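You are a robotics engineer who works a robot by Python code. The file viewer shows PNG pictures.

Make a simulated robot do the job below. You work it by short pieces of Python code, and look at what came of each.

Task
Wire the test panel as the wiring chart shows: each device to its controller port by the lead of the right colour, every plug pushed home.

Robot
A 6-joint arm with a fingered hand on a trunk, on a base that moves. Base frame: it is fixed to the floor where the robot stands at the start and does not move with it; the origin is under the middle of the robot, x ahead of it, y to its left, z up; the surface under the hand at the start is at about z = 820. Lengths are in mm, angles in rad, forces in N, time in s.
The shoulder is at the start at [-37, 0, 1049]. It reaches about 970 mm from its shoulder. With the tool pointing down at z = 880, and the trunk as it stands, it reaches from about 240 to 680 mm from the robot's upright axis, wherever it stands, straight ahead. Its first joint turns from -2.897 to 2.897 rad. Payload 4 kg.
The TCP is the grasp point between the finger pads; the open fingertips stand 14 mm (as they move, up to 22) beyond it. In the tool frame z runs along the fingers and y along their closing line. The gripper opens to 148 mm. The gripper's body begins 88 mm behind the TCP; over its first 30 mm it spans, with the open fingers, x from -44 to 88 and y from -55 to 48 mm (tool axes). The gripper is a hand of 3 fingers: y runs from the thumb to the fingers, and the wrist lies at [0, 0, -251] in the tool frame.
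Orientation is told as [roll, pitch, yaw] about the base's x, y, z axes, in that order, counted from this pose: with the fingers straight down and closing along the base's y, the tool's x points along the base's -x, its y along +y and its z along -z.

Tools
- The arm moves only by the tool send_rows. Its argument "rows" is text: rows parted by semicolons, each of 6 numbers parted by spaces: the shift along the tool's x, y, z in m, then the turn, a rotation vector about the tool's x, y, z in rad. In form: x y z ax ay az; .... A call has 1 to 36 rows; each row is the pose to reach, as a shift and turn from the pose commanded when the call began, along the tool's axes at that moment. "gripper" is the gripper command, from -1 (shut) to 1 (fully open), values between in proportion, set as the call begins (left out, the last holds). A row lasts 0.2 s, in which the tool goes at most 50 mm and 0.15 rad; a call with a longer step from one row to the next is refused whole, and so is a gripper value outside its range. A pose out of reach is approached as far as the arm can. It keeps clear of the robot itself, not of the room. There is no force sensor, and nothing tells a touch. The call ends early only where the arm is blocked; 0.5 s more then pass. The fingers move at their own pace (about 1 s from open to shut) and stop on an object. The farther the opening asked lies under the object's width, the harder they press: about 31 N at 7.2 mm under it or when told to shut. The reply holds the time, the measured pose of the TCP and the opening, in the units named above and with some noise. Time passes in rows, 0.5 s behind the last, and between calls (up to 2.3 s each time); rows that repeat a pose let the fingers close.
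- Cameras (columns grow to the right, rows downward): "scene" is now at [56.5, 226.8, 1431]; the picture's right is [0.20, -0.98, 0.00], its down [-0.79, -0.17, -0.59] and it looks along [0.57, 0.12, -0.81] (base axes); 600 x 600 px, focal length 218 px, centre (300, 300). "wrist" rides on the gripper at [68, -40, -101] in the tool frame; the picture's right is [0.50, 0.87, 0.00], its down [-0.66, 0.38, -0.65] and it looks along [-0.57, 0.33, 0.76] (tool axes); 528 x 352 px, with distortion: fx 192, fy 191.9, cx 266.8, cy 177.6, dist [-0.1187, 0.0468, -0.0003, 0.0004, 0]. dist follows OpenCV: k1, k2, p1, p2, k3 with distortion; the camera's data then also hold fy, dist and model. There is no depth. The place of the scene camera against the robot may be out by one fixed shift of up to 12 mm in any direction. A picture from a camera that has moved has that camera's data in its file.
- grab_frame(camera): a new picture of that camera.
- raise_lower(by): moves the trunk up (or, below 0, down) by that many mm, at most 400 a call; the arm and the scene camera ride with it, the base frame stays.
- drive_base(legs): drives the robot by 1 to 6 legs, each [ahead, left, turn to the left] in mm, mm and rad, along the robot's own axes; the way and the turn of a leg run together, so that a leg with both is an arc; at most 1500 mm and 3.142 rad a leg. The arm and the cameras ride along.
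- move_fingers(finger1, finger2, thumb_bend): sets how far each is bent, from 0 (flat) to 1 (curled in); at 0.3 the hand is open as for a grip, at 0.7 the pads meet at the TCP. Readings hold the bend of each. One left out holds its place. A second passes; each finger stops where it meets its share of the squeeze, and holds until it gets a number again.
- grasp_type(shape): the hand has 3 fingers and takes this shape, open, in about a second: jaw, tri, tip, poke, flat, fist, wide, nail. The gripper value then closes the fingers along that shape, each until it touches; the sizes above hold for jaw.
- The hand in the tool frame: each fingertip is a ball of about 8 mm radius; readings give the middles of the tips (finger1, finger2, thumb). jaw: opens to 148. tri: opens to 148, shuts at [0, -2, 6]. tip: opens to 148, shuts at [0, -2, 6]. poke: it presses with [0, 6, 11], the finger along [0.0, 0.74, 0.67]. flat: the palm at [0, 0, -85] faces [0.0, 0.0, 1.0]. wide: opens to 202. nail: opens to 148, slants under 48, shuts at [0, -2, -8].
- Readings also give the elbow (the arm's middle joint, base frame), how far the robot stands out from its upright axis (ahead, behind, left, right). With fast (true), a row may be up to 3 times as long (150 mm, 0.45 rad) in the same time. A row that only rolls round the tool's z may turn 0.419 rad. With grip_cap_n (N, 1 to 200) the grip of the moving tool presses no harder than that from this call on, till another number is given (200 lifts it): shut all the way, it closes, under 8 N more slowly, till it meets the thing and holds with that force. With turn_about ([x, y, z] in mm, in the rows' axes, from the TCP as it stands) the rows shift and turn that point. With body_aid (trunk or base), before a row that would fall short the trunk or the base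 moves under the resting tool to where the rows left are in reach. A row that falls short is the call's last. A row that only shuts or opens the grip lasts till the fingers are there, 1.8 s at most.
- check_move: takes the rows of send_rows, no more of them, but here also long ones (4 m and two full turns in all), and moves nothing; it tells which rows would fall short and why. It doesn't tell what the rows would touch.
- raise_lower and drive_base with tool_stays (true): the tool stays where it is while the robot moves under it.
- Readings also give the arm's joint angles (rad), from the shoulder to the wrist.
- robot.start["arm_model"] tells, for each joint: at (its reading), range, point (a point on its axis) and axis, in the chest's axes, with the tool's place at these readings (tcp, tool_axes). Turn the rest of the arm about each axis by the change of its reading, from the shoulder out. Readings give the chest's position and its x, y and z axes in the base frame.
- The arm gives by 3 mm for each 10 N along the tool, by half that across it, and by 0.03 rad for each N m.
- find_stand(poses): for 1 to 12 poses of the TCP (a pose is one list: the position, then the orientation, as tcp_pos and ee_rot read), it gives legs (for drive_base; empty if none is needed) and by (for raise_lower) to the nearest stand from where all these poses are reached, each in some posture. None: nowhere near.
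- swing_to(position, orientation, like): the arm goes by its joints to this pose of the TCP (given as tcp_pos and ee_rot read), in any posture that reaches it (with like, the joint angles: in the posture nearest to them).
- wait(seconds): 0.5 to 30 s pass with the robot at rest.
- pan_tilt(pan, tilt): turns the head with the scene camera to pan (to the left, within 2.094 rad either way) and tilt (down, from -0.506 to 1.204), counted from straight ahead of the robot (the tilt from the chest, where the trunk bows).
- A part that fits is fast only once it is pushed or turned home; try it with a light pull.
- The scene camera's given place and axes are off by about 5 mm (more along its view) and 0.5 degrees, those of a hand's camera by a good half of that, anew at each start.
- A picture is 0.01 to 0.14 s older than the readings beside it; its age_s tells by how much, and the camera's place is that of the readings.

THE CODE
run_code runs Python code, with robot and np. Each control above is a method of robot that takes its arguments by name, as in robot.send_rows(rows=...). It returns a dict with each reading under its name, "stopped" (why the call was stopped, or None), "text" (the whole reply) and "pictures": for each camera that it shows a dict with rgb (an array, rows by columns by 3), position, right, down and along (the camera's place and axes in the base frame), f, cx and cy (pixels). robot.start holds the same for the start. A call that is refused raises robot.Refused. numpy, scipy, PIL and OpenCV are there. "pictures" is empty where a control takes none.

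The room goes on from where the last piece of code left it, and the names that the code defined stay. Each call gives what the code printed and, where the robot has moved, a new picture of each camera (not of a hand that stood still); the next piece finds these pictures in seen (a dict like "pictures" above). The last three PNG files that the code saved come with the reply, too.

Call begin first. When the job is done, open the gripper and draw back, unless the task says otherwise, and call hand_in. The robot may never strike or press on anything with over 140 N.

Request:
begin()

```text
The code runs in /workdir/runs/start0.
t: 0.0
tcp_pos: [343.7, 41.1, 1151.7]
ee_rot: [-0.001, 0.0, 0.0]
width: 147.9
shape: jaw
bend: [0.3, 0.3, 0.3]
fingertips: [[71.8, 40.7, 6.4], [-70.3, 40.7, 6.3], [-0.5, -81.7, 5.4]]
joint angles: [-0.134, -0.185, 0.0, 1.747, -0.024, 1.401, -1.435]
elbow: [-0.3, -2.0, 1422.0]
trunk travel left (down, up): [-200.0, 117.0]
robot x, y, heading: [-0.9, 0.2, 0.002]
stands out: [426.0, 309.0, 341.0, 260.0]
chest position: [-67.6, 0.9, 1054.8]
chest axes: [[0.9839, 0.0, -0.1789], [0.0, 1.0, 0.0], [0.1789, 0.0, 0.9839]]
head pan, tilt: [0.206, 0.944]
at 0 s; pictures: scene, wrist
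```

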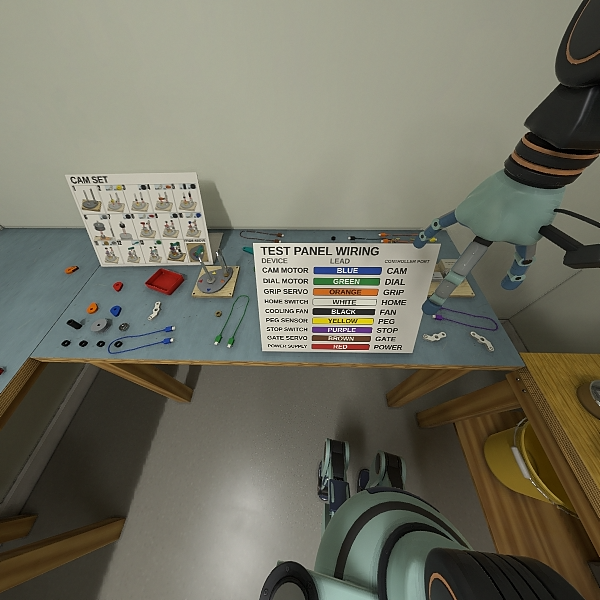

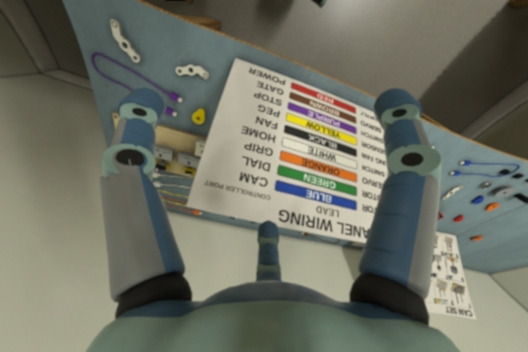

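```python
from PIL import Image
import cv2, json
print(robot.start.keys())
for k,v in robot.start.items():
    if k not in ('pictures','text'): print(k, v)
for c,p in robot.start['pictures'].items():
    print(c, {k:(v if k!='rgb' else v.shape) for k,v in p.items()})
def crop(p, box, s, name):
    im=Image.fromarray(np.asarray(p['rgb']).astype(np.uint8)).crop(box)
    im=im.resize((int(im.width*s),int(im.height*s)),Image.BICUBIC); im.save(name)
crop(robot.start['pictures']['scene'],(230,200,530,380),4,'a.png')
crop(robot.start['pictures']['scene'],(30,160,280,380),4,'b.png')
crop(robot.start['pictures']['wrist'],(0,0,528,352),2.5,'c.png')
```

```text
dict_keys(['stopped', 'text', 't', 'tcp_pos', 'ee_rot', 'width', 'shape', 'bend', 'fingertips', 'joint angles', 'elbow', 'trunk travel left (down, up)', 'robot x, y, heading', 'stands out', 'chest position', 'chest axes', 'head pan, tilt', 'pictures', 'arm_model'])
stopped None
t 0.0
tcp_pos [343.7, 41.1, 1151.7]
ee_rot [-0.001, 0.0, 0.0]
width 147.9
shape jaw
bend [0.3, 0.3, 0.3]
fingertips [[71.8, 40.7, 6.4], [-70.3, 40.7, 6.3], [-0.5, -81.7, 5.4]]
joint angles [-0.134, -0.185, 0.0, 1.747, -0.024, 1.401, -1.435]
elbow [-0.3, -2.0, 1422.0]
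trunk travel left (down, up) [-200.0, 117.0]
robot x, y, heading [-0.9, 0.2, 0.002]
stands out [426.0, 309.0, 341.0, 260.0]
chest position [-67.6, 0.9, 1054.8]
chest axes [[0.9839, 0.0, -0.1789], [0.0, 1.0, 0.0], [0.1789, 0.0, 0.9839]]
head pan, tilt [0.206, 0.944]
arm_model {'at': [-0.13491, -0.18518, 0.0, 1.74707, -0.02443, 1.4015, -1.43396], 'range': [[-2.86234, 2.86234], [-1.46608, 2.05949], [0.0, 0.0], [0.03491, 2.56563], [-2.86234, 2.86234], [-2.00713, 2.00713], [-3.00197, 3.00197]], 'point': [[30.0, 0.0, -167.5], [30.0, 0.0, 0.0], [9.5, -2.8, 110.4], [-1.3, -4.2, 375.0], [108.0, 10.6, 414.0], [340.8, 42.2, 416.1], [353.3, 42.2, 347.3]], 'axis': [[0.0, 0.0, -1.0], [-0.1345, 0.9909, 0.0], [0.0, 0.0, 0.0], [-0.1345, 0.9909, 0.0], [0.9909, 0.1345, 0.009], [-0.1342, 0.9906, -0.0244], [0.179, 0.0, -0.9839]], 'slides': [False, False, False, False, False, False, False], 'tcp': [385.7, 42.2, 169.5], 'tool_axes': [[-0.9839, 0.0, -0.179], [0.0, 1.0, 0.0], [0.179, 0.0, -0.9839]]}
scene {'position': array([  56.5,  226.8, 1431. ]), 'right': array([ 0.2049, -0.9788,  0.    ]), 'down': array([-0.7929, -0.166 , -0.5864]), 'along': array([ 0.5739,  0.1201, -0.81  ]), 'f': 217.9, 'cx': 300.0, 'cy': 300.0, 'age_s': 0.025, 'rgb': (600, 600, 3)}
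wrist {'position': array([ 273.7,    2.3, 1255.5]), 'right': array([-0.5002,  0.8659,  0.    ]), 'down': array([0.6548, 0.3782, 0.6544]), 'along': array([ 0.5665,  0.3274, -0.7562]), 'f': 192.0, 'cx': 266.8, 'cy': 177.6, 'fy': 191.9, 'dist': array([-0.1187,  0.0468, -0.0003,  0.0004,  0.    ]), 'model': 'radial', 'age_s': 0.045, 'rgb': (352, 528, 3)}
at 0 s; pictures: a.png, b.png, c.png
```

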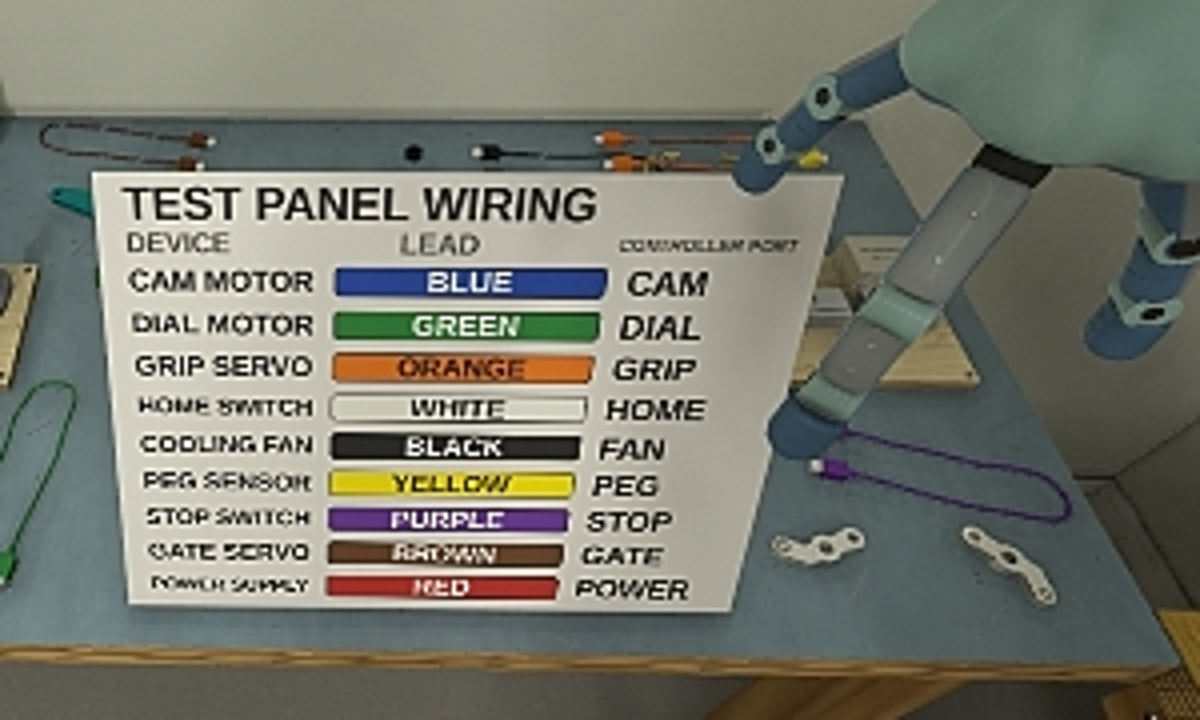

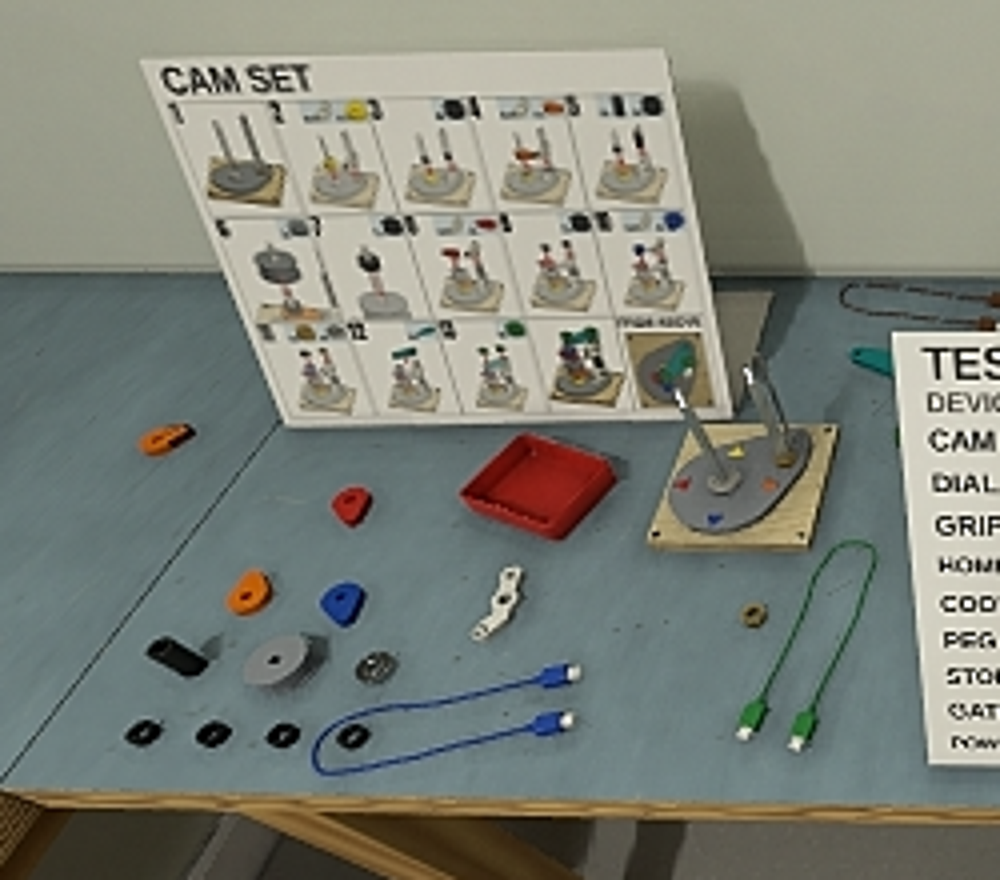

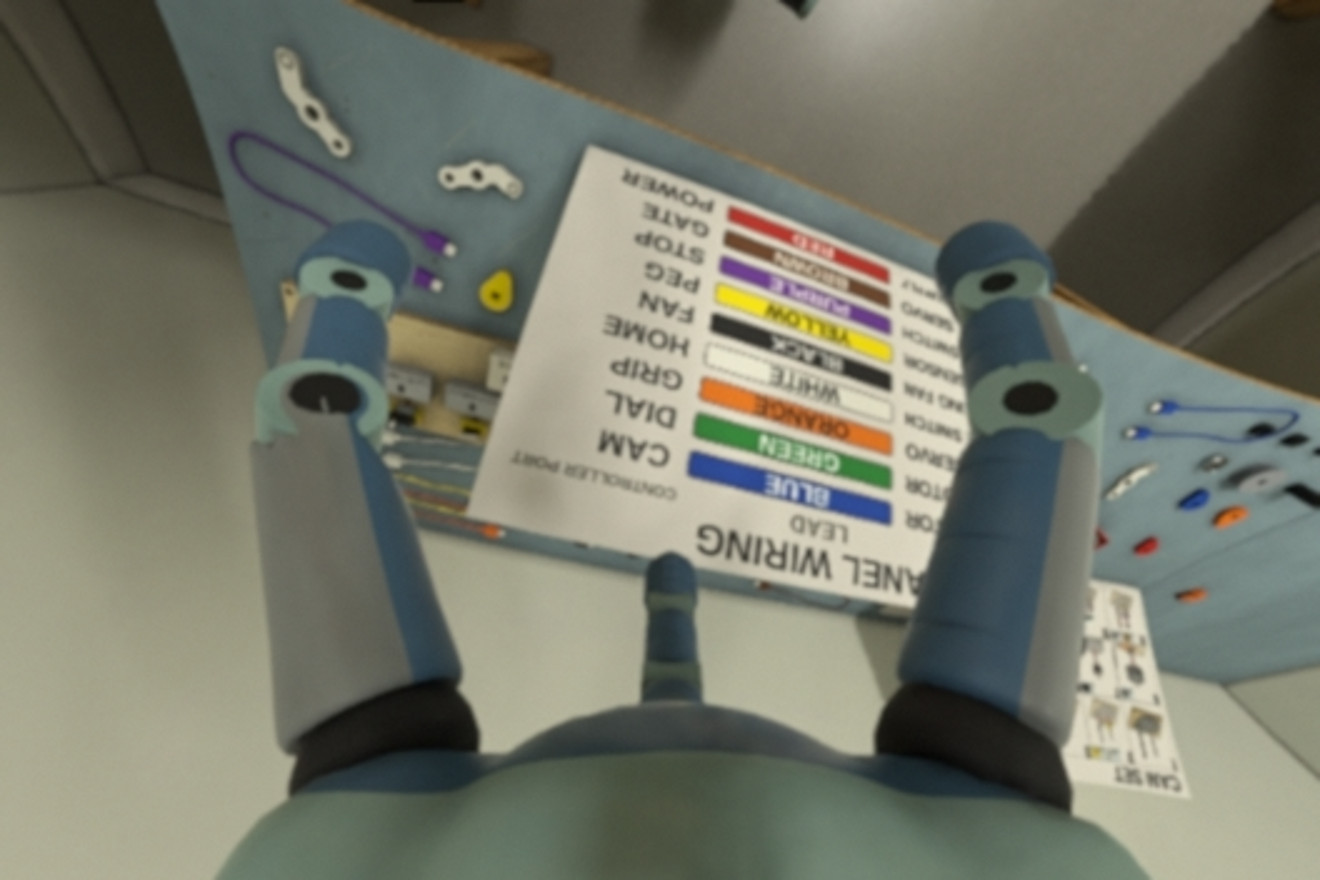

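```python
from scipy.spatial.transform import Rotation as Rot
np.set_printoptions(precision=1, suppress=True, linewidth=150)
def ray(p,u,v):
    if 'dist' in p and p.get('dist') is not None:
        K=np.array([[p['f'],0,p['cx']],[0,p.get('fy',p['f']),p['cy']],[0,0,1.]])
        xy=cv2.undistortPointsIter(np.array([[[u,v]]],float),K,np.array(p['dist'],float),None,None,(cv2.TERM_CRITERIA_COUNT|cv2.TERM_CRITERIA_EPS,100,1e-9))[0,0]
    else:
        xy=np.array([(u-p['cx'])/p['f'],(v-p['cy'])/p['f']])
    d=np.array(p['right'])*xy[0]+np.array(p['down'])*xy[1]+np.array(p['along'])
    return np.array(p['position'],float), d/np.linalg.norm(d)
def onz(p,u,v,z=820):
    o,d=ray(p,u,v); return o+d*(z-o[2])/d[2]
def proj(p,P):
    P=np.atleast_2d(np.array(P,float))-np.array(p['position'])
    x=P@np.array(p['right']);y=P@np.array(p['down']);z=P@np.array(p['along'])
    x=x/z;y=y/z
    if p.get('dist') is not None:
        k1,k2,p1,p2,k3=p['dist'];r2=x*x+y*y;f=1+k1*r2+k2*r2*r2+k3*r2**3
        x,y=x*f+2*p1*x*y+p2*(r2+2*x*x), y*f+p1*(r2+2*y*y)+2*p2*x*y
    return np.stack([p['cx']+p['f']*x,p['cy']+p.get('fy',p['f'])*y],1).squeeze()
def tri(obs):
    A=np.zeros((3,3));b=np.zeros(3)
    for p,u,v in obs:
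        o,d=ray(p,u,v);M=np.eye(3)-np.outer(d,d);A+=M;b+=M@o
    X=np.linalg.solve(A,b)
    return X,[np.round(proj(p,X)-np.array([u,v]),1).tolist() for p,u,v in obs]
S0=robot.start['pictures']['scene'];W0=robot.start['pictures']['wrist']
for n,(u,v) in dict(chartBL=(262,351),chartBR=(413,353),frontL=(30,358),frontR=(524,366),backR=(447,230),backL=(200,229),boardFR=(475,297),green=(223,342),blue=(172,335),purple=(437,317),brown=(281,238),orange=(382,238)).items():
    print(n,onz(S0,u,v))
print('chart TR',tri([(S0,440.5,243.5),(W0,468/2.5,515/2.5)]))
print('chart BR',tri([(S0,413,353),(W0,590/2.5,146/2.5)]))
print('lever',tri([(S0,230+1011/4,200+557/4),(W0,311/2.5,113/2.5)]))
print('lever',tri([(S0,230+826/4,200+547/4),(W0,477/2.5,176/2.5)]))
```

```text
chartBL [283.9 389.3 820. ]
chartBR [369.  -47.6 820. ]
frontL [ 125.4 1041.9  820. ]
frontR [ 393.3 -352.5  820. ]
backR [1006.8 -251.8  820. ]
backL [785.3 842.2 820. ]
boardFR [ 627.5 -278.9  820. ]
green [287.3 514.1 820. ]
blue [276.9 678.5 820. ]
purple [ 514.1 -136.1  820. ]
brown [799.1 466.8 820. ]
orange [889.3  35.8 820. ]
chart TR (array([ 478.8,    6.6, 1114.2]), [[-1.2, 4.6], [-2.8, 7.8]])
chart BR (array([343.2, -20.3, 876.2]), [[-0.9, -1.2], [-0.4, -2.3]])
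lever (array([ 401. , -180.7,  914.1]), [[-2.5, -1.8], [-3.4, -5.0]])
lever (array([395.9, -80.6, 892.1]), [[-0.7, -0.8], [-0.5, -1.7]])
at 0 s; pictures: none, as the robot has not moved
```

```python
r=robot.raise_lower(by=115)
print(r['text'])
```

```text
t: 2.0
tcp_pos: [341.7, 41.7, 1265.5]
ee_rot: [-0.003, 0.002, 0.0]
width: 147.9
shape: jaw
bend: [0.3, 0.3, 0.3]
fingertips: [[71.8, 40.7, 6.4], [-70.3, 40.7, 6.3], [-0.5, -81.7, 5.4]]
joint angles: [-0.129, -0.157, 0.0, 1.845, -0.01, 1.386, -1.44]
elbow: [-1.7, -5.9, 1540.3]
trunk travel left (down, up): [-315.0, 2.0]
robot x, y, heading: [-0.9, 0.2, 0.002]
stands out: [423.0, 260.0, 342.0, 260.0]
chest position: [-38.2, 0.5, 1169.8]
chest axes: [[0.9975, 0.0, -0.0711], [0.0, 1.0, 0.0], [0.0711, 0.0, 0.9975]]
head pan, tilt: [0.206, 0.944]
at 2 s; pictures: scene, wrist
```

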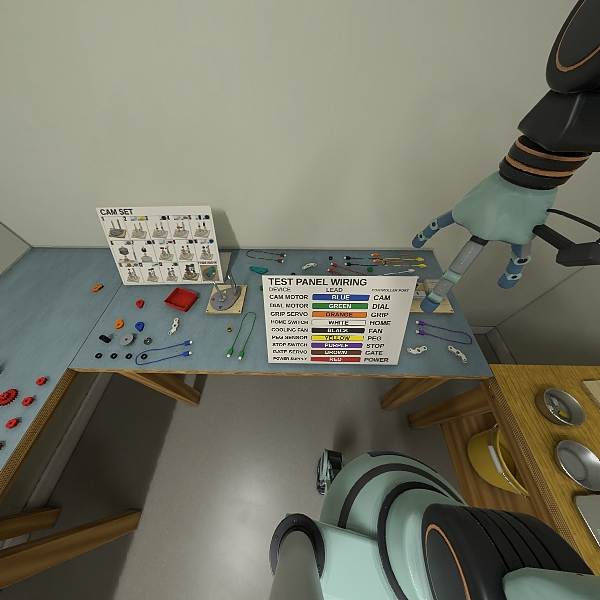

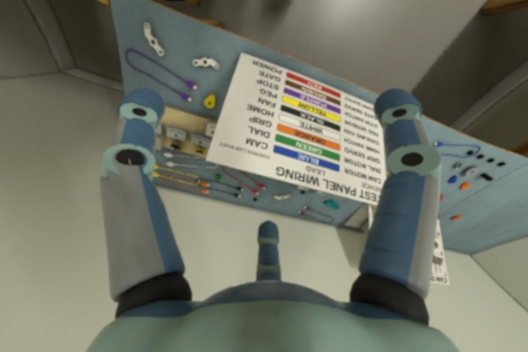

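```python
S1=seen['scene'];W1=seen['wrist']
R0=np.diag([-1.,1,-1])
def Rof(rpy): return Rot.from_euler('xyz',rpy).as_matrix()@R0
def rpyof(R): return Rot.from_matrix(R@R0).as_euler('xyz')
last=r
def upd(r):
    global last
    last=r; return r
def cur(): return np.array(last['tcp_pos'],float), Rof(last['ee_rot'])
def st(r=None):
    r=r or last
    print('t',r['t'],'tcp',r['tcp_pos'],'rot',r['ee_rot'],'w',r['width'],'q',r['joint angles'],'stop',r['stopped'])
crop(S1,(230,230,490,380),5,'a.png')
crop(W1,(100,0,400,240),4,'b.png')
print(S1['position'],W1['position'])
```

```text
[  46.3  226.9 1548.8] [ 272.8    2.3 1368.4]
at 2 s; pictures: a.png, b.png
```

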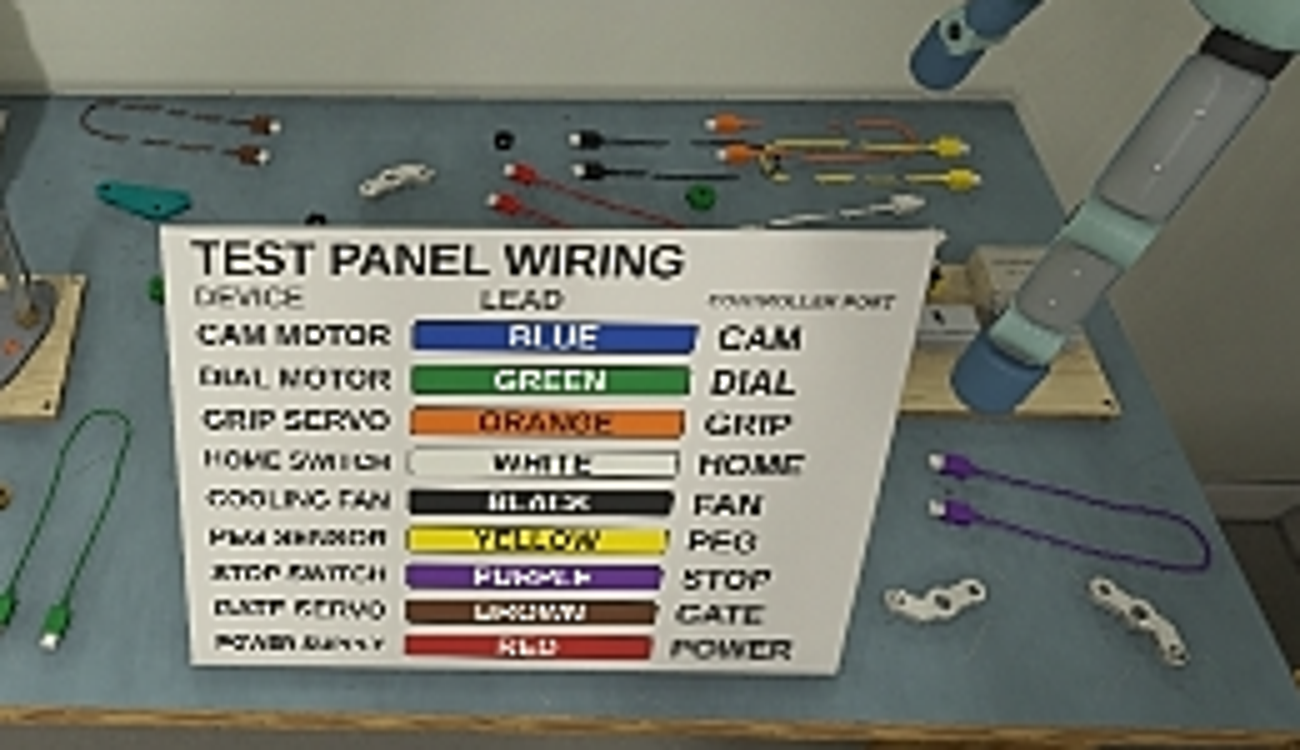

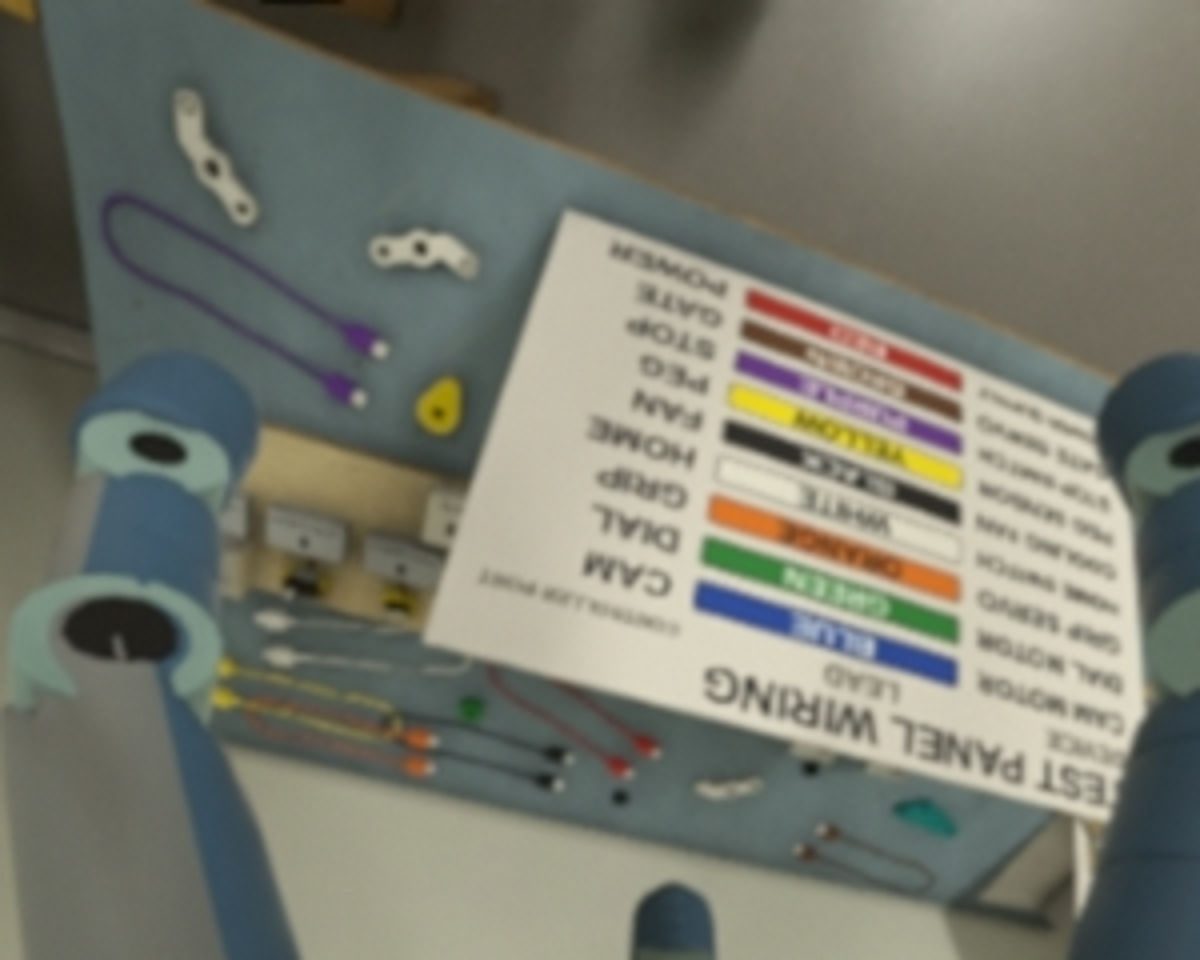

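```python
print('TR',tri([(S0,440.5,243.5),(W0,468/2.5,515/2.5),(S1,230+938/5,230+230/5),(W1,100+424/4,641/4)]))
print('BR',tri([(S0,413,353),(W0,590/2.5,146/2.5),(S1,230+838/5,230+674/5),(W1,100+567/4,209/4)]))
print('TL',tri([(S0,230+92/4,200+172/4),(S1,230+160/5,230+226/5)]))
def camtool(p,r):
    P=np.array(r['tcp_pos']);R=Rof(r['ee_rot'])
    return R.T@(p['position']-P), R.T@np.stack([p['right'],p['down'],p['along']],1)
print(*camtool(W0,robot.start),sep='\n')
with np.printoptions(precision=4):
    print(*camtool(W1,last),sep='\n')
CMD=None
def rows_to(P0,Ra,P1,Rb,step=40,astep=0.12,n=None):
    d=Ra.T@(np.array(P1,float)-P0); rv=Rot.from_matrix(Ra.T@Rb).as_rotvec()
    if n is None: n=int(max(1,np.ceil(np.linalg.norm(d)/step),np.ceil(np.linalg.norm(rv)/astep)))
    return [np.r_[d*k/n/1000,rv*k/n] for k in range(1,n+1)]
def fmt(rows): return '; '.join(' '.join('%.5f'%x for x in r) for r in rows)
def base_pose():
    return CMD if CMD is not None else cur()
def check(P,R=None):
    P0,Ra=base_pose(); R=Ra if R is None else R
    return robot.check_move(rows=fmt(rows_to(P0,Ra,P,R,n=8)))['text']
def move(P=None,R=None,step=40,astep=0.12,hold=0,show=True,**kw):
    global CMD
    P0,Ra=base_pose(); R=Ra if R is None else R; P=P0 if P is None else np.array(P,float)
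    rows=rows_to(P0,Ra,P,R,step,astep)
    if len(rows)+hold>36:
        k=30; Pm=P0+Ra@rows[k-1][:3]*1000; Rm=Ra@Rot.from_rotvec(rows[k-1][3:]).as_matrix()
        r=upd(robot.send_rows(rows=fmt(rows[:k]),**kw))
        if r['stopped']: CMD=None; st(); print(r['text']); return r
        CMD=(Pm,Rm); return move(P,R,step,astep,hold,show,**kw)
    rows+= [rows[-1]]*hold
    r=upd(robot.send_rows(rows=fmt(rows),**kw))
    CMD=None if r['stopped'] else (P,R)
    if show or r['stopped']:
        st(); Pm,Rm=cur(); print('  err',Pm-P,np.round(Rot.from_matrix(Rm@R.T).as_rotvec()*1000),'mrad')
    return r
print(check([560,-60,1230],Rof([0,0,0])))
print(check([600,-60,1200],Rof([0,0.3,0])))
```

```text
TR (array([ 481.9,    5.7, 1116. ]), [[-0.6, 3.1], [-4.6, 10.1], [-1.6, 3.5], [-1.0, 1.6]])
BR (array([344.1, -21.3, 875.5]), [[-0.6, -1.3], [-1.1, -2.1], [-1.2, -1.0], [0.0, -2.1]])
TL (array([ 421.8,  412. , 1105.8]), [[0.2, -0.1], [-0.1, 0.1]])
[  70.   -38.9 -103.8]
[[ 0.5 -0.7 -0.6]
 [ 0.9  0.4  0.3]
 [-0.  -0.7  0.8]]
[  69.1057  -39.7081 -102.6433]
[[ 0.4995 -0.6557 -0.5663]
 [ 0.8663  0.3772  0.3274]
 [-0.0009 -0.654   0.7564]]
every row is in reach
fingertips at the last pose, as now bent (base frame): [[490.0, -18.0, 1225.0], [632.0, -18.0, 1226.0], [561.0, -141.0, 1225.0]]
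would fall short: row 8 (row 8: joint 5 at its end (1 is at the shoulder); short by 17.0 mm and 0.017 rad; no clear posture reaches the last pose from here; it does with the base 100.0 mm ahead and 0.0 to the left; it does with the tool turned by [0.349, -0.367, -0.105] rad about the base axes; with body_aid the robot looks for a place from which the rows are in reach)
fingertips at the last pose, as now bent (base frame): [[532.0, -18.0, 1217.0], [668.0, -18.0, 1175.0], [600.0, -141.0, 1195.0]]
at 2 s; pictures: scene, wrist
```

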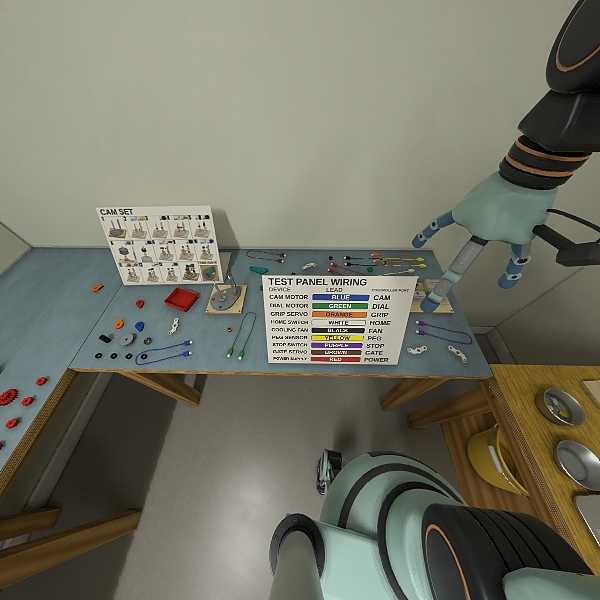

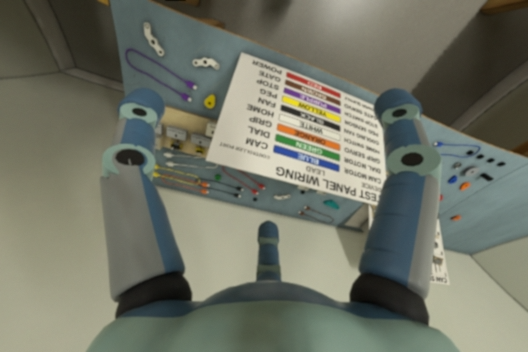

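```python
r=move([560,-40,1250],Rof([0,0,0]))
W2=robot.grab_frame(camera='wrist')['pictures']['wrist']
def showrot(p,name,s=2.5,box=None,rot=180):
    im=Image.fromarray(np.asarray(p['rgb']).astype(np.uint8))
    if box: im=im.crop(box)
    im=im.resize((int(im.width*s),int(im.height*s)),Image.BICUBIC)
    if rot: im=im.rotate(rot,expand=True)
    im.save(name)
showrot(W2,'a.png')
```

```text
t 3.6 tcp [559.5, -38.8, 1251.4] rot [0.005, 0.004, 0.0] w 147.9 q [0.075, 0.459, 0.0, 1.059, 0.009, 1.555, -1.646] stop None
  err [-0.5  1.2  1.4] [ 5.  4. -0.] mrad
at 4 s; pictures: scene, wrist, a.png
```

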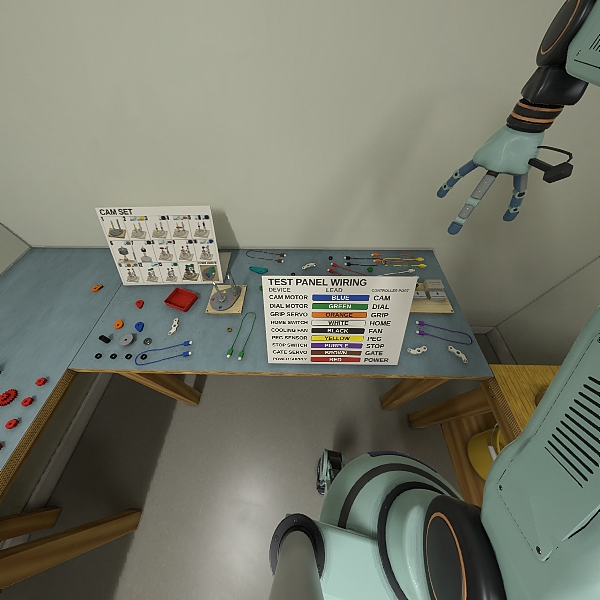

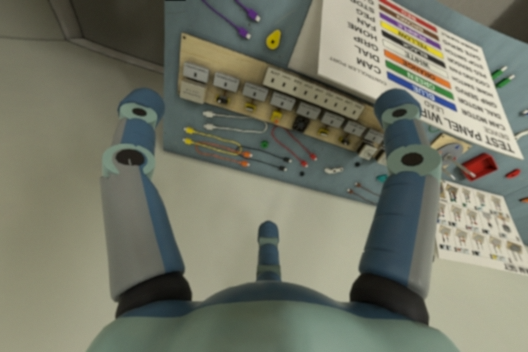

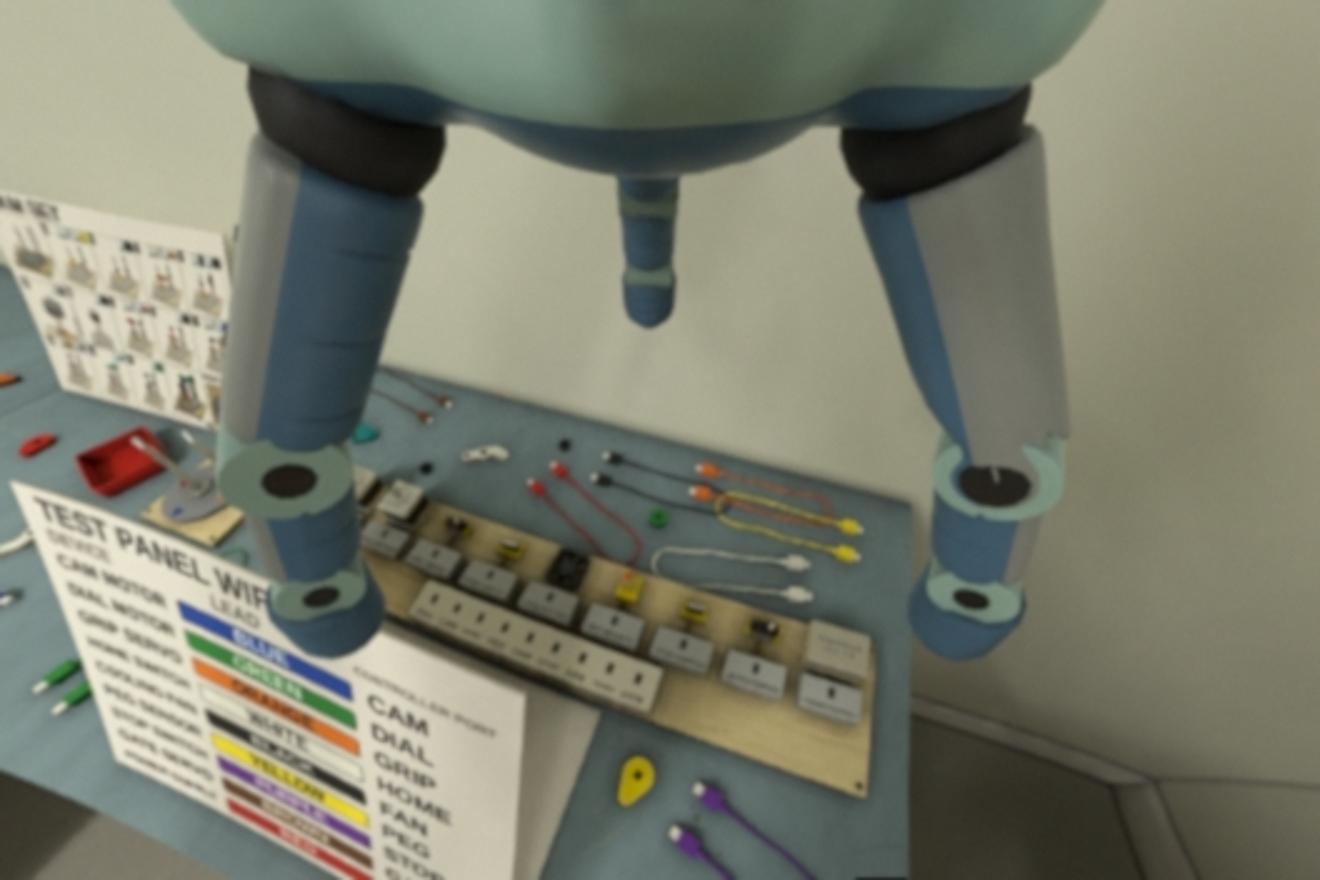

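```python
import time
S2=seen['scene']
r=upd(robot.pan_tilt(pan=-0.9,tilt=1.2)); p=r['pictures'].get('scene') or robot.grab_frame(camera='scene')['pictures']['scene']
showrot(p,'a.png',1.5,rot=0); Sa=p
r=upd(robot.pan_tilt(pan=1.2,tilt=1.0)); p=r['pictures'].get('scene') or robot.grab_frame(camera='scene')['pictures']['scene']
showrot(p,'b.png',1.5,rot=0); Sb=p
r=upd(robot.pan_tilt(pan=-0.3,tilt=0.6)); print(r['text'])
```

```text
t: 9.7
tcp_pos: [559.8, -38.5, 1251.7]
ee_rot: [0.004, 0.0, -0.001]
width: 147.9
shape: jaw
bend: [0.3, 0.3, 0.3]
fingertips: [[71.8, 40.7, 6.4], [-70.3, 40.7, 6.3], [-0.5, -81.7, 5.4]]
joint angles: [0.073, 0.457, 0.0, 1.061, 0.009, 1.552, -1.644]
elbow: [213.7, -13.4, 1469.7]
trunk travel left (down, up): [-315.0, 2.0]
robot x, y, heading: [-0.9, 0.2, 0.002]
stands out: [643.0, 260.0, 357.0, 260.0]
chest position: [-36.2, 0.8, 1168.8]
chest axes: [[0.9974, 0.0, -0.0724], [0.0, 1.0, 0.0], [0.0724, 0.0, 0.9974]]
head pan, tilt: [-0.3, 0.599]
at 10 s; pictures: scene, wrist, a.png, b.png
```

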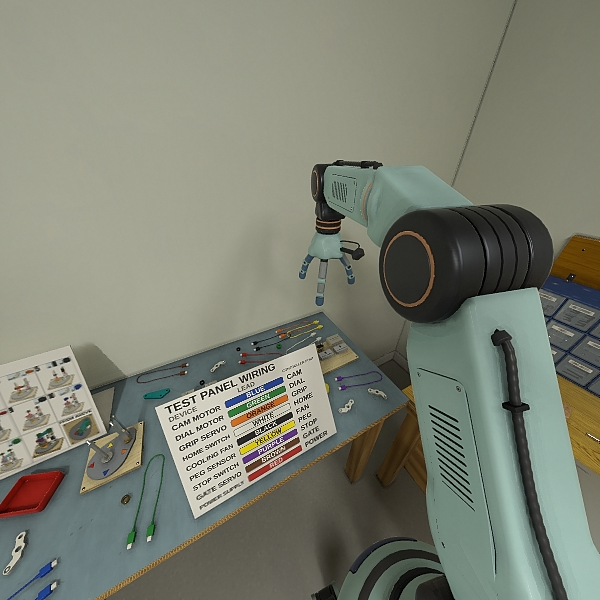

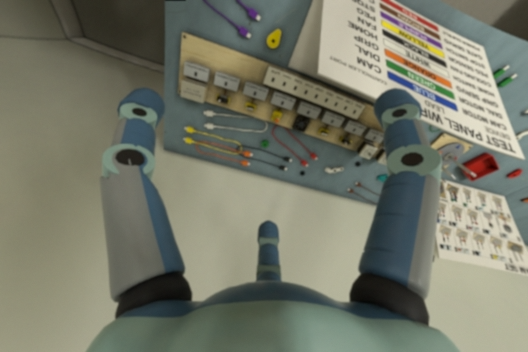

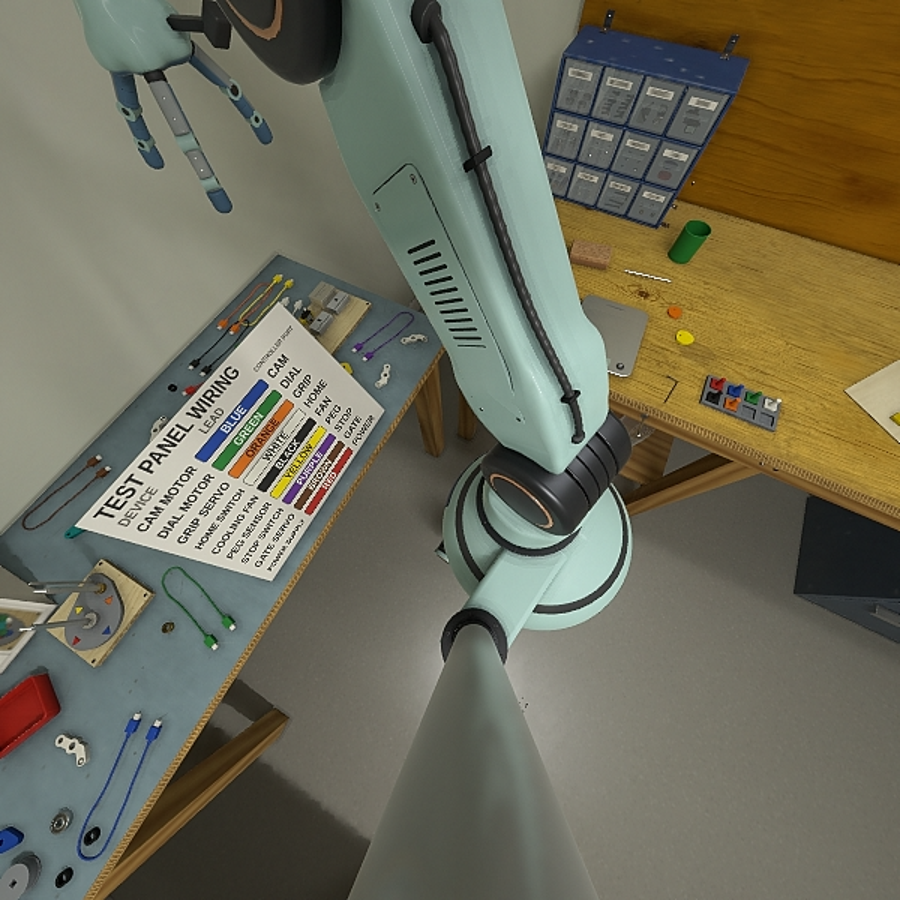

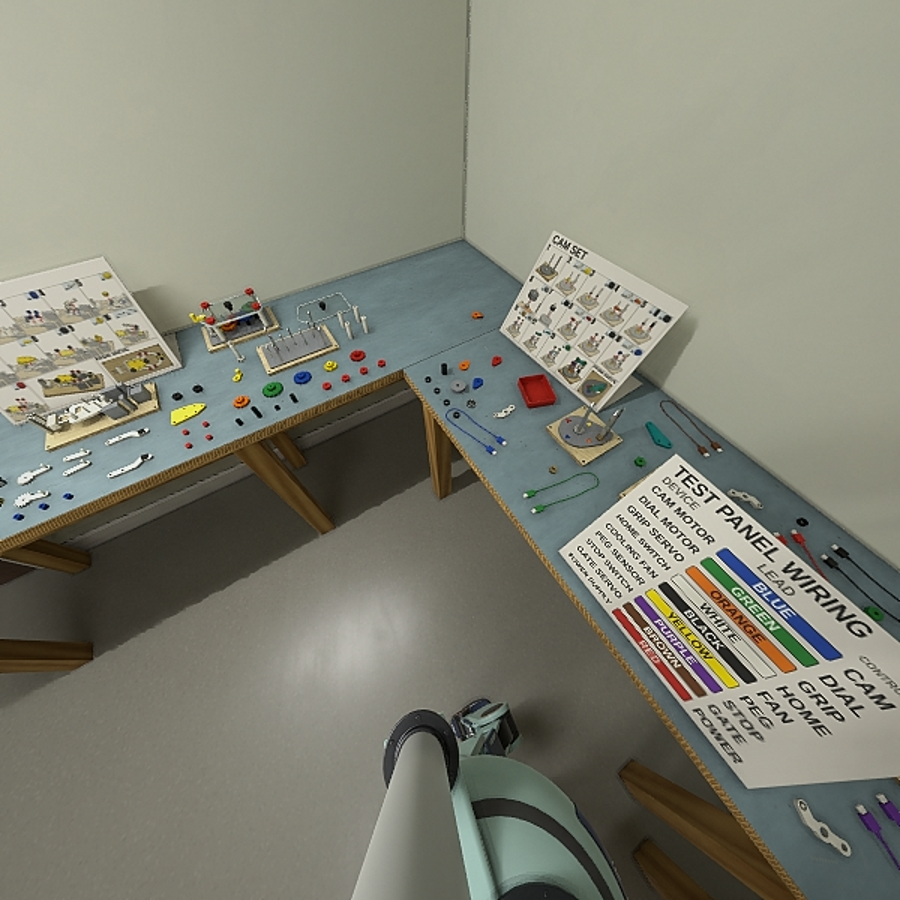

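```python
def wpic(): return robot.grab_frame(camera='wrist')['pictures']['wrist']
def spic(): return robot.grab_frame(camera='scene')['pictures']['scene']
upd(robot.grasp_type(shape='wide'))
move(None,Rof([0,0,-1.9]),astep=0.35); W3=wpic()
move(None,Rof([0,0,-3.6]),astep=0.35); W4=wpic()
showrot(W3,'a.png',2.5);showrot(W4,'b.png',2.5)
```

```text
t 12.3 tcp [562.4, -39.8, 1252.1] rot [0.002, 0.001, -1.907] w 201.8 q [0.073, 0.461, 0.0, 1.058, 0.007, 1.548, 0.264] stop None
  err [2.4 0.2 2.1] [ 0. -2. -7.] mrad
t 13.7 tcp [562.4, -39.8, 1252.0] rot [-0.006, 0.001, 2.682] w 201.8 q [0.073, 0.459, 0.0, 1.058, 0.009, 1.548, 1.957] stop None
  err [2.4 0.2 2. ] [ 5. -4. -1.] mrad
at 14 s; pictures: scene, wrist, a.png, b.png
```

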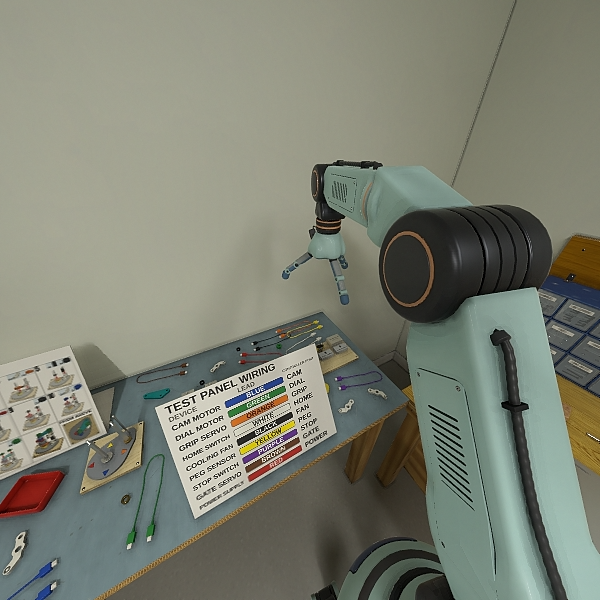

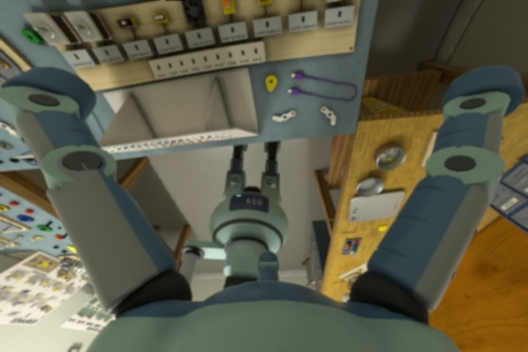

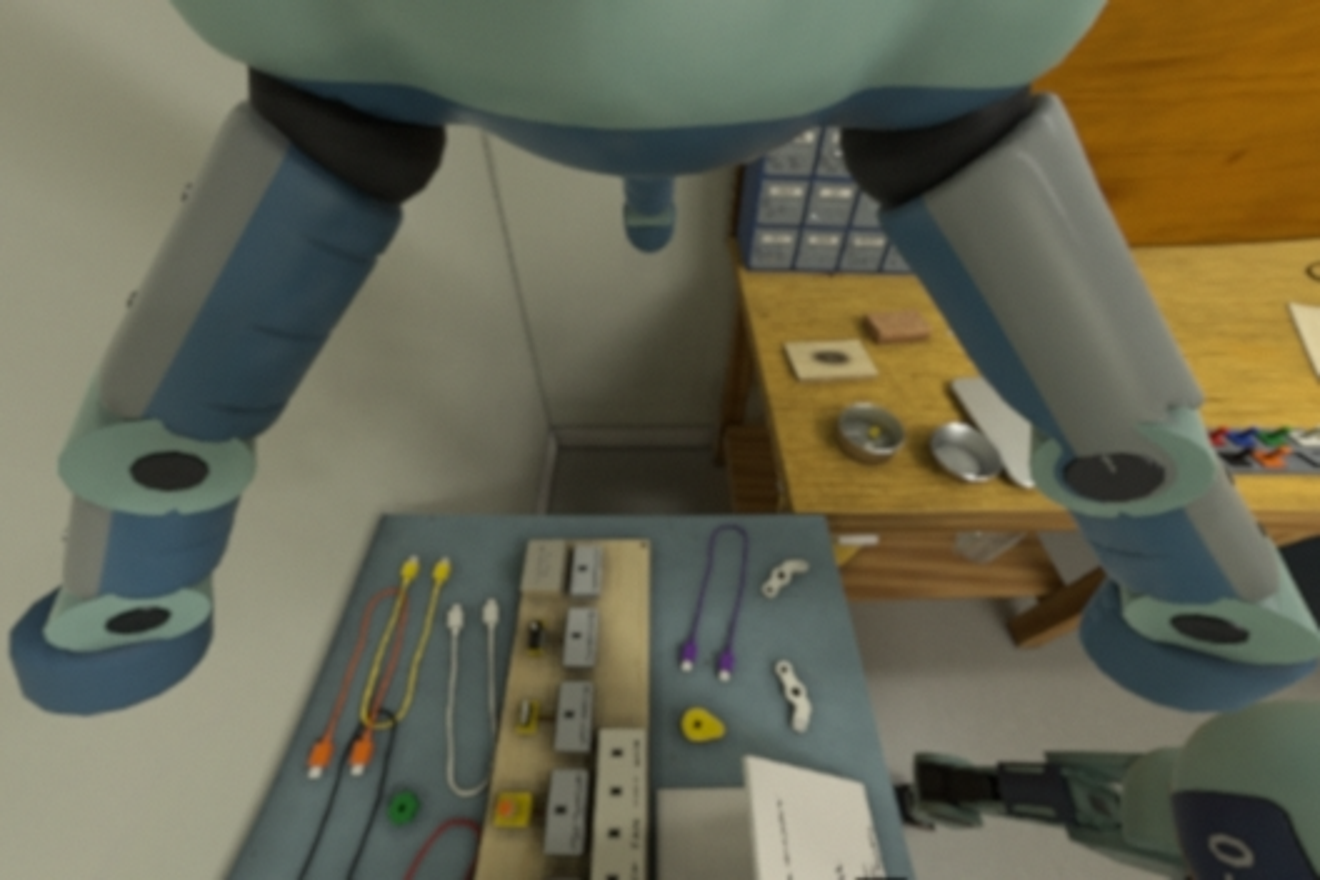

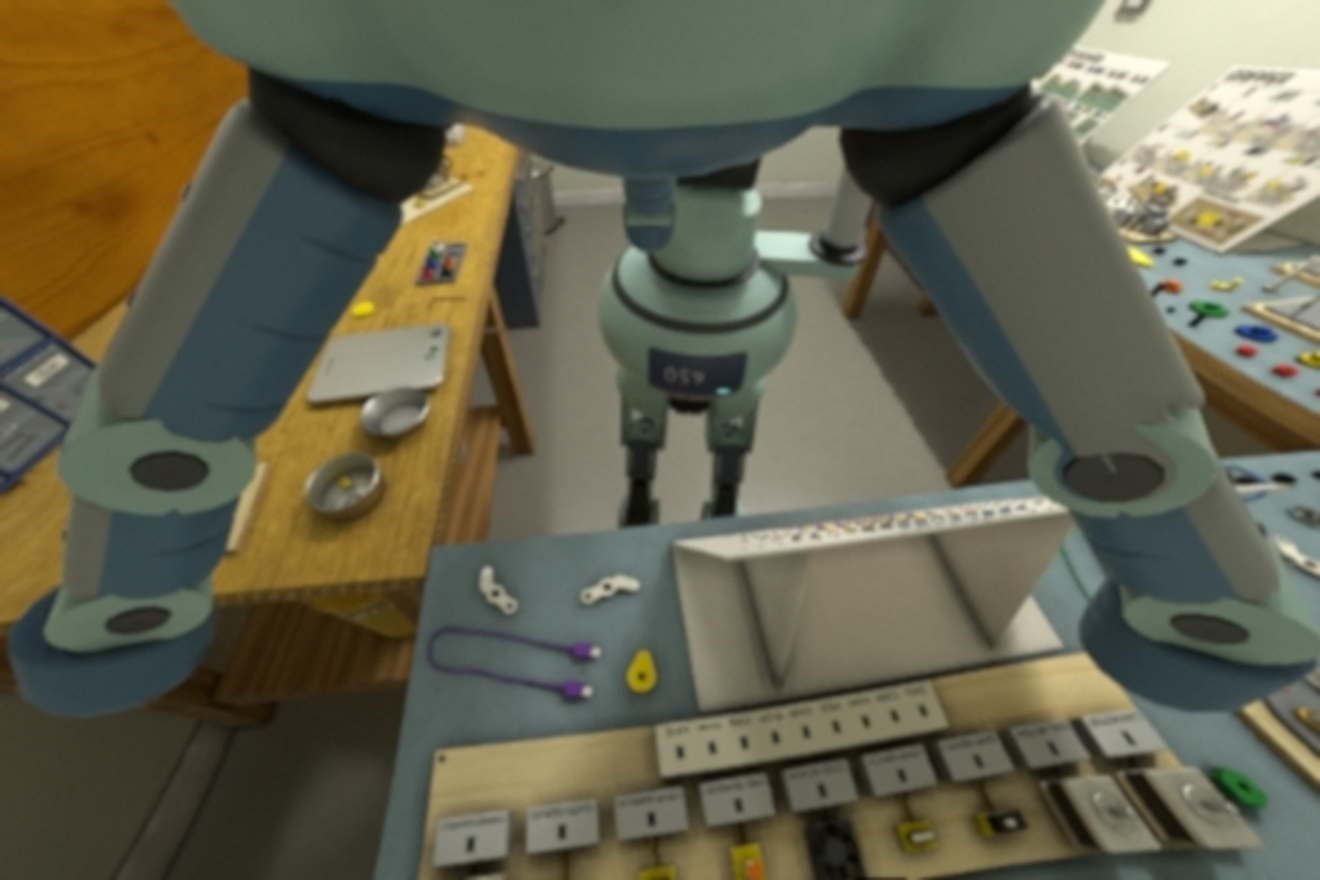

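```python
move([560,200,1250],Rof([0,0,-3.6])); W5=wpic()
move([520,-200,1250],Rof([0,0,-3.6])); W6=wpic()
TH=0.2
def B2W(u,v,z=820): 
    c,s=np.cos(TH),np.sin(TH); return np.array([c*u-s*v,s*u+c*v,z+0*u]).T
def W2B(P):
    P=np.array(P,float);c,s=np.cos(TH),np.sin(TH); return np.stack([c*P[...,0]+s*P[...,1],-s*P[...,0]+c*P[...,1],P[...,2]],-1)
def ortho(p,ur,vr,z,s=2.,grid=50,name=None):
    us=np.arange(ur[1],ur[0],-1/s); vs=np.arange(vr[1],vr[0],-1/s)
    V,U=np.meshgrid(vs,us); P=B2W(U.ravel(),V.ravel(),z)
    q=proj(p,P); dep=(P-p['position'])@p['along']; d=P-p['position']
    bad=dep/np.linalg.norm(d,axis=1)<0.42
    q[bad]=-10
    im=cv2.remap(np.asarray(p['rgb']).astype(np.uint8),q[:,0].reshape(U.shape).astype(np.float32),q[:,1].reshape(U.shape).astype(np.float32),cv2.INTER_CUBIC)
    im=np.ascontiguousarray(im)
    if grid:
        for u in np.arange(np.ceil(ur[0]/grid)*grid,ur[1],grid):
            y=int(round((ur[1]-u)*s)); cv2.putText(im,'%d'%u,(2,y-2),0,0.4,(255,255,0),1)
            for v in np.arange(np.ceil(vr[0]/grid)*grid,vr[1],grid):
                x=int(round((vr[1]-v)*s)); cv2.drawMarker(im,(x,y),(255,0,255),cv2.MARKER_CROSS,5,1)
        for v in np.arange(np.ceil(vr[0]/grid)*grid,vr[1],grid):
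            x=int(round((vr[1]-v)*s)); cv2.putText(im,'%d'%v,(x-12,10),0,0.4,(255,255,0),1)
    if name: Image.fromarray(im).save(name)
    return im
a=ortho(W4,(300,800),(-480,420),820,1.3);b=ortho(W5,(300,800),(-480,420),820,1.3);c=ortho(W6,(300,800),(-480,420),820,1.3)
Image.fromarray(a).save('a.png');Image.fromarray(b).save('b.png');Image.fromarray(c).save('c.png')
```

```text
t 15.5 tcp [560.7, 199.1, 1252.0] rot [-0.003, 0.003, 2.684] w 201.8 q [-0.353, 0.59, 0.0, 0.841, -0.024, 1.637, 2.379] stop None
  err [ 0.7 -0.9  2. ] [ 1. -4.  1.] mrad
t 18.3 tcp [519.8, -199.6, 1250.7] rot [-0.005, 0.001, 2.684] w 201.8 q [0.38, 0.449, 0.0, 1.084, 0.031, 1.541, 1.648] stop None
  err [-0.2  0.4  0.7] [ 4. -3.  1.] mrad
at 18 s; pictures: scene, wrist, a.png, b.png, c.png
```

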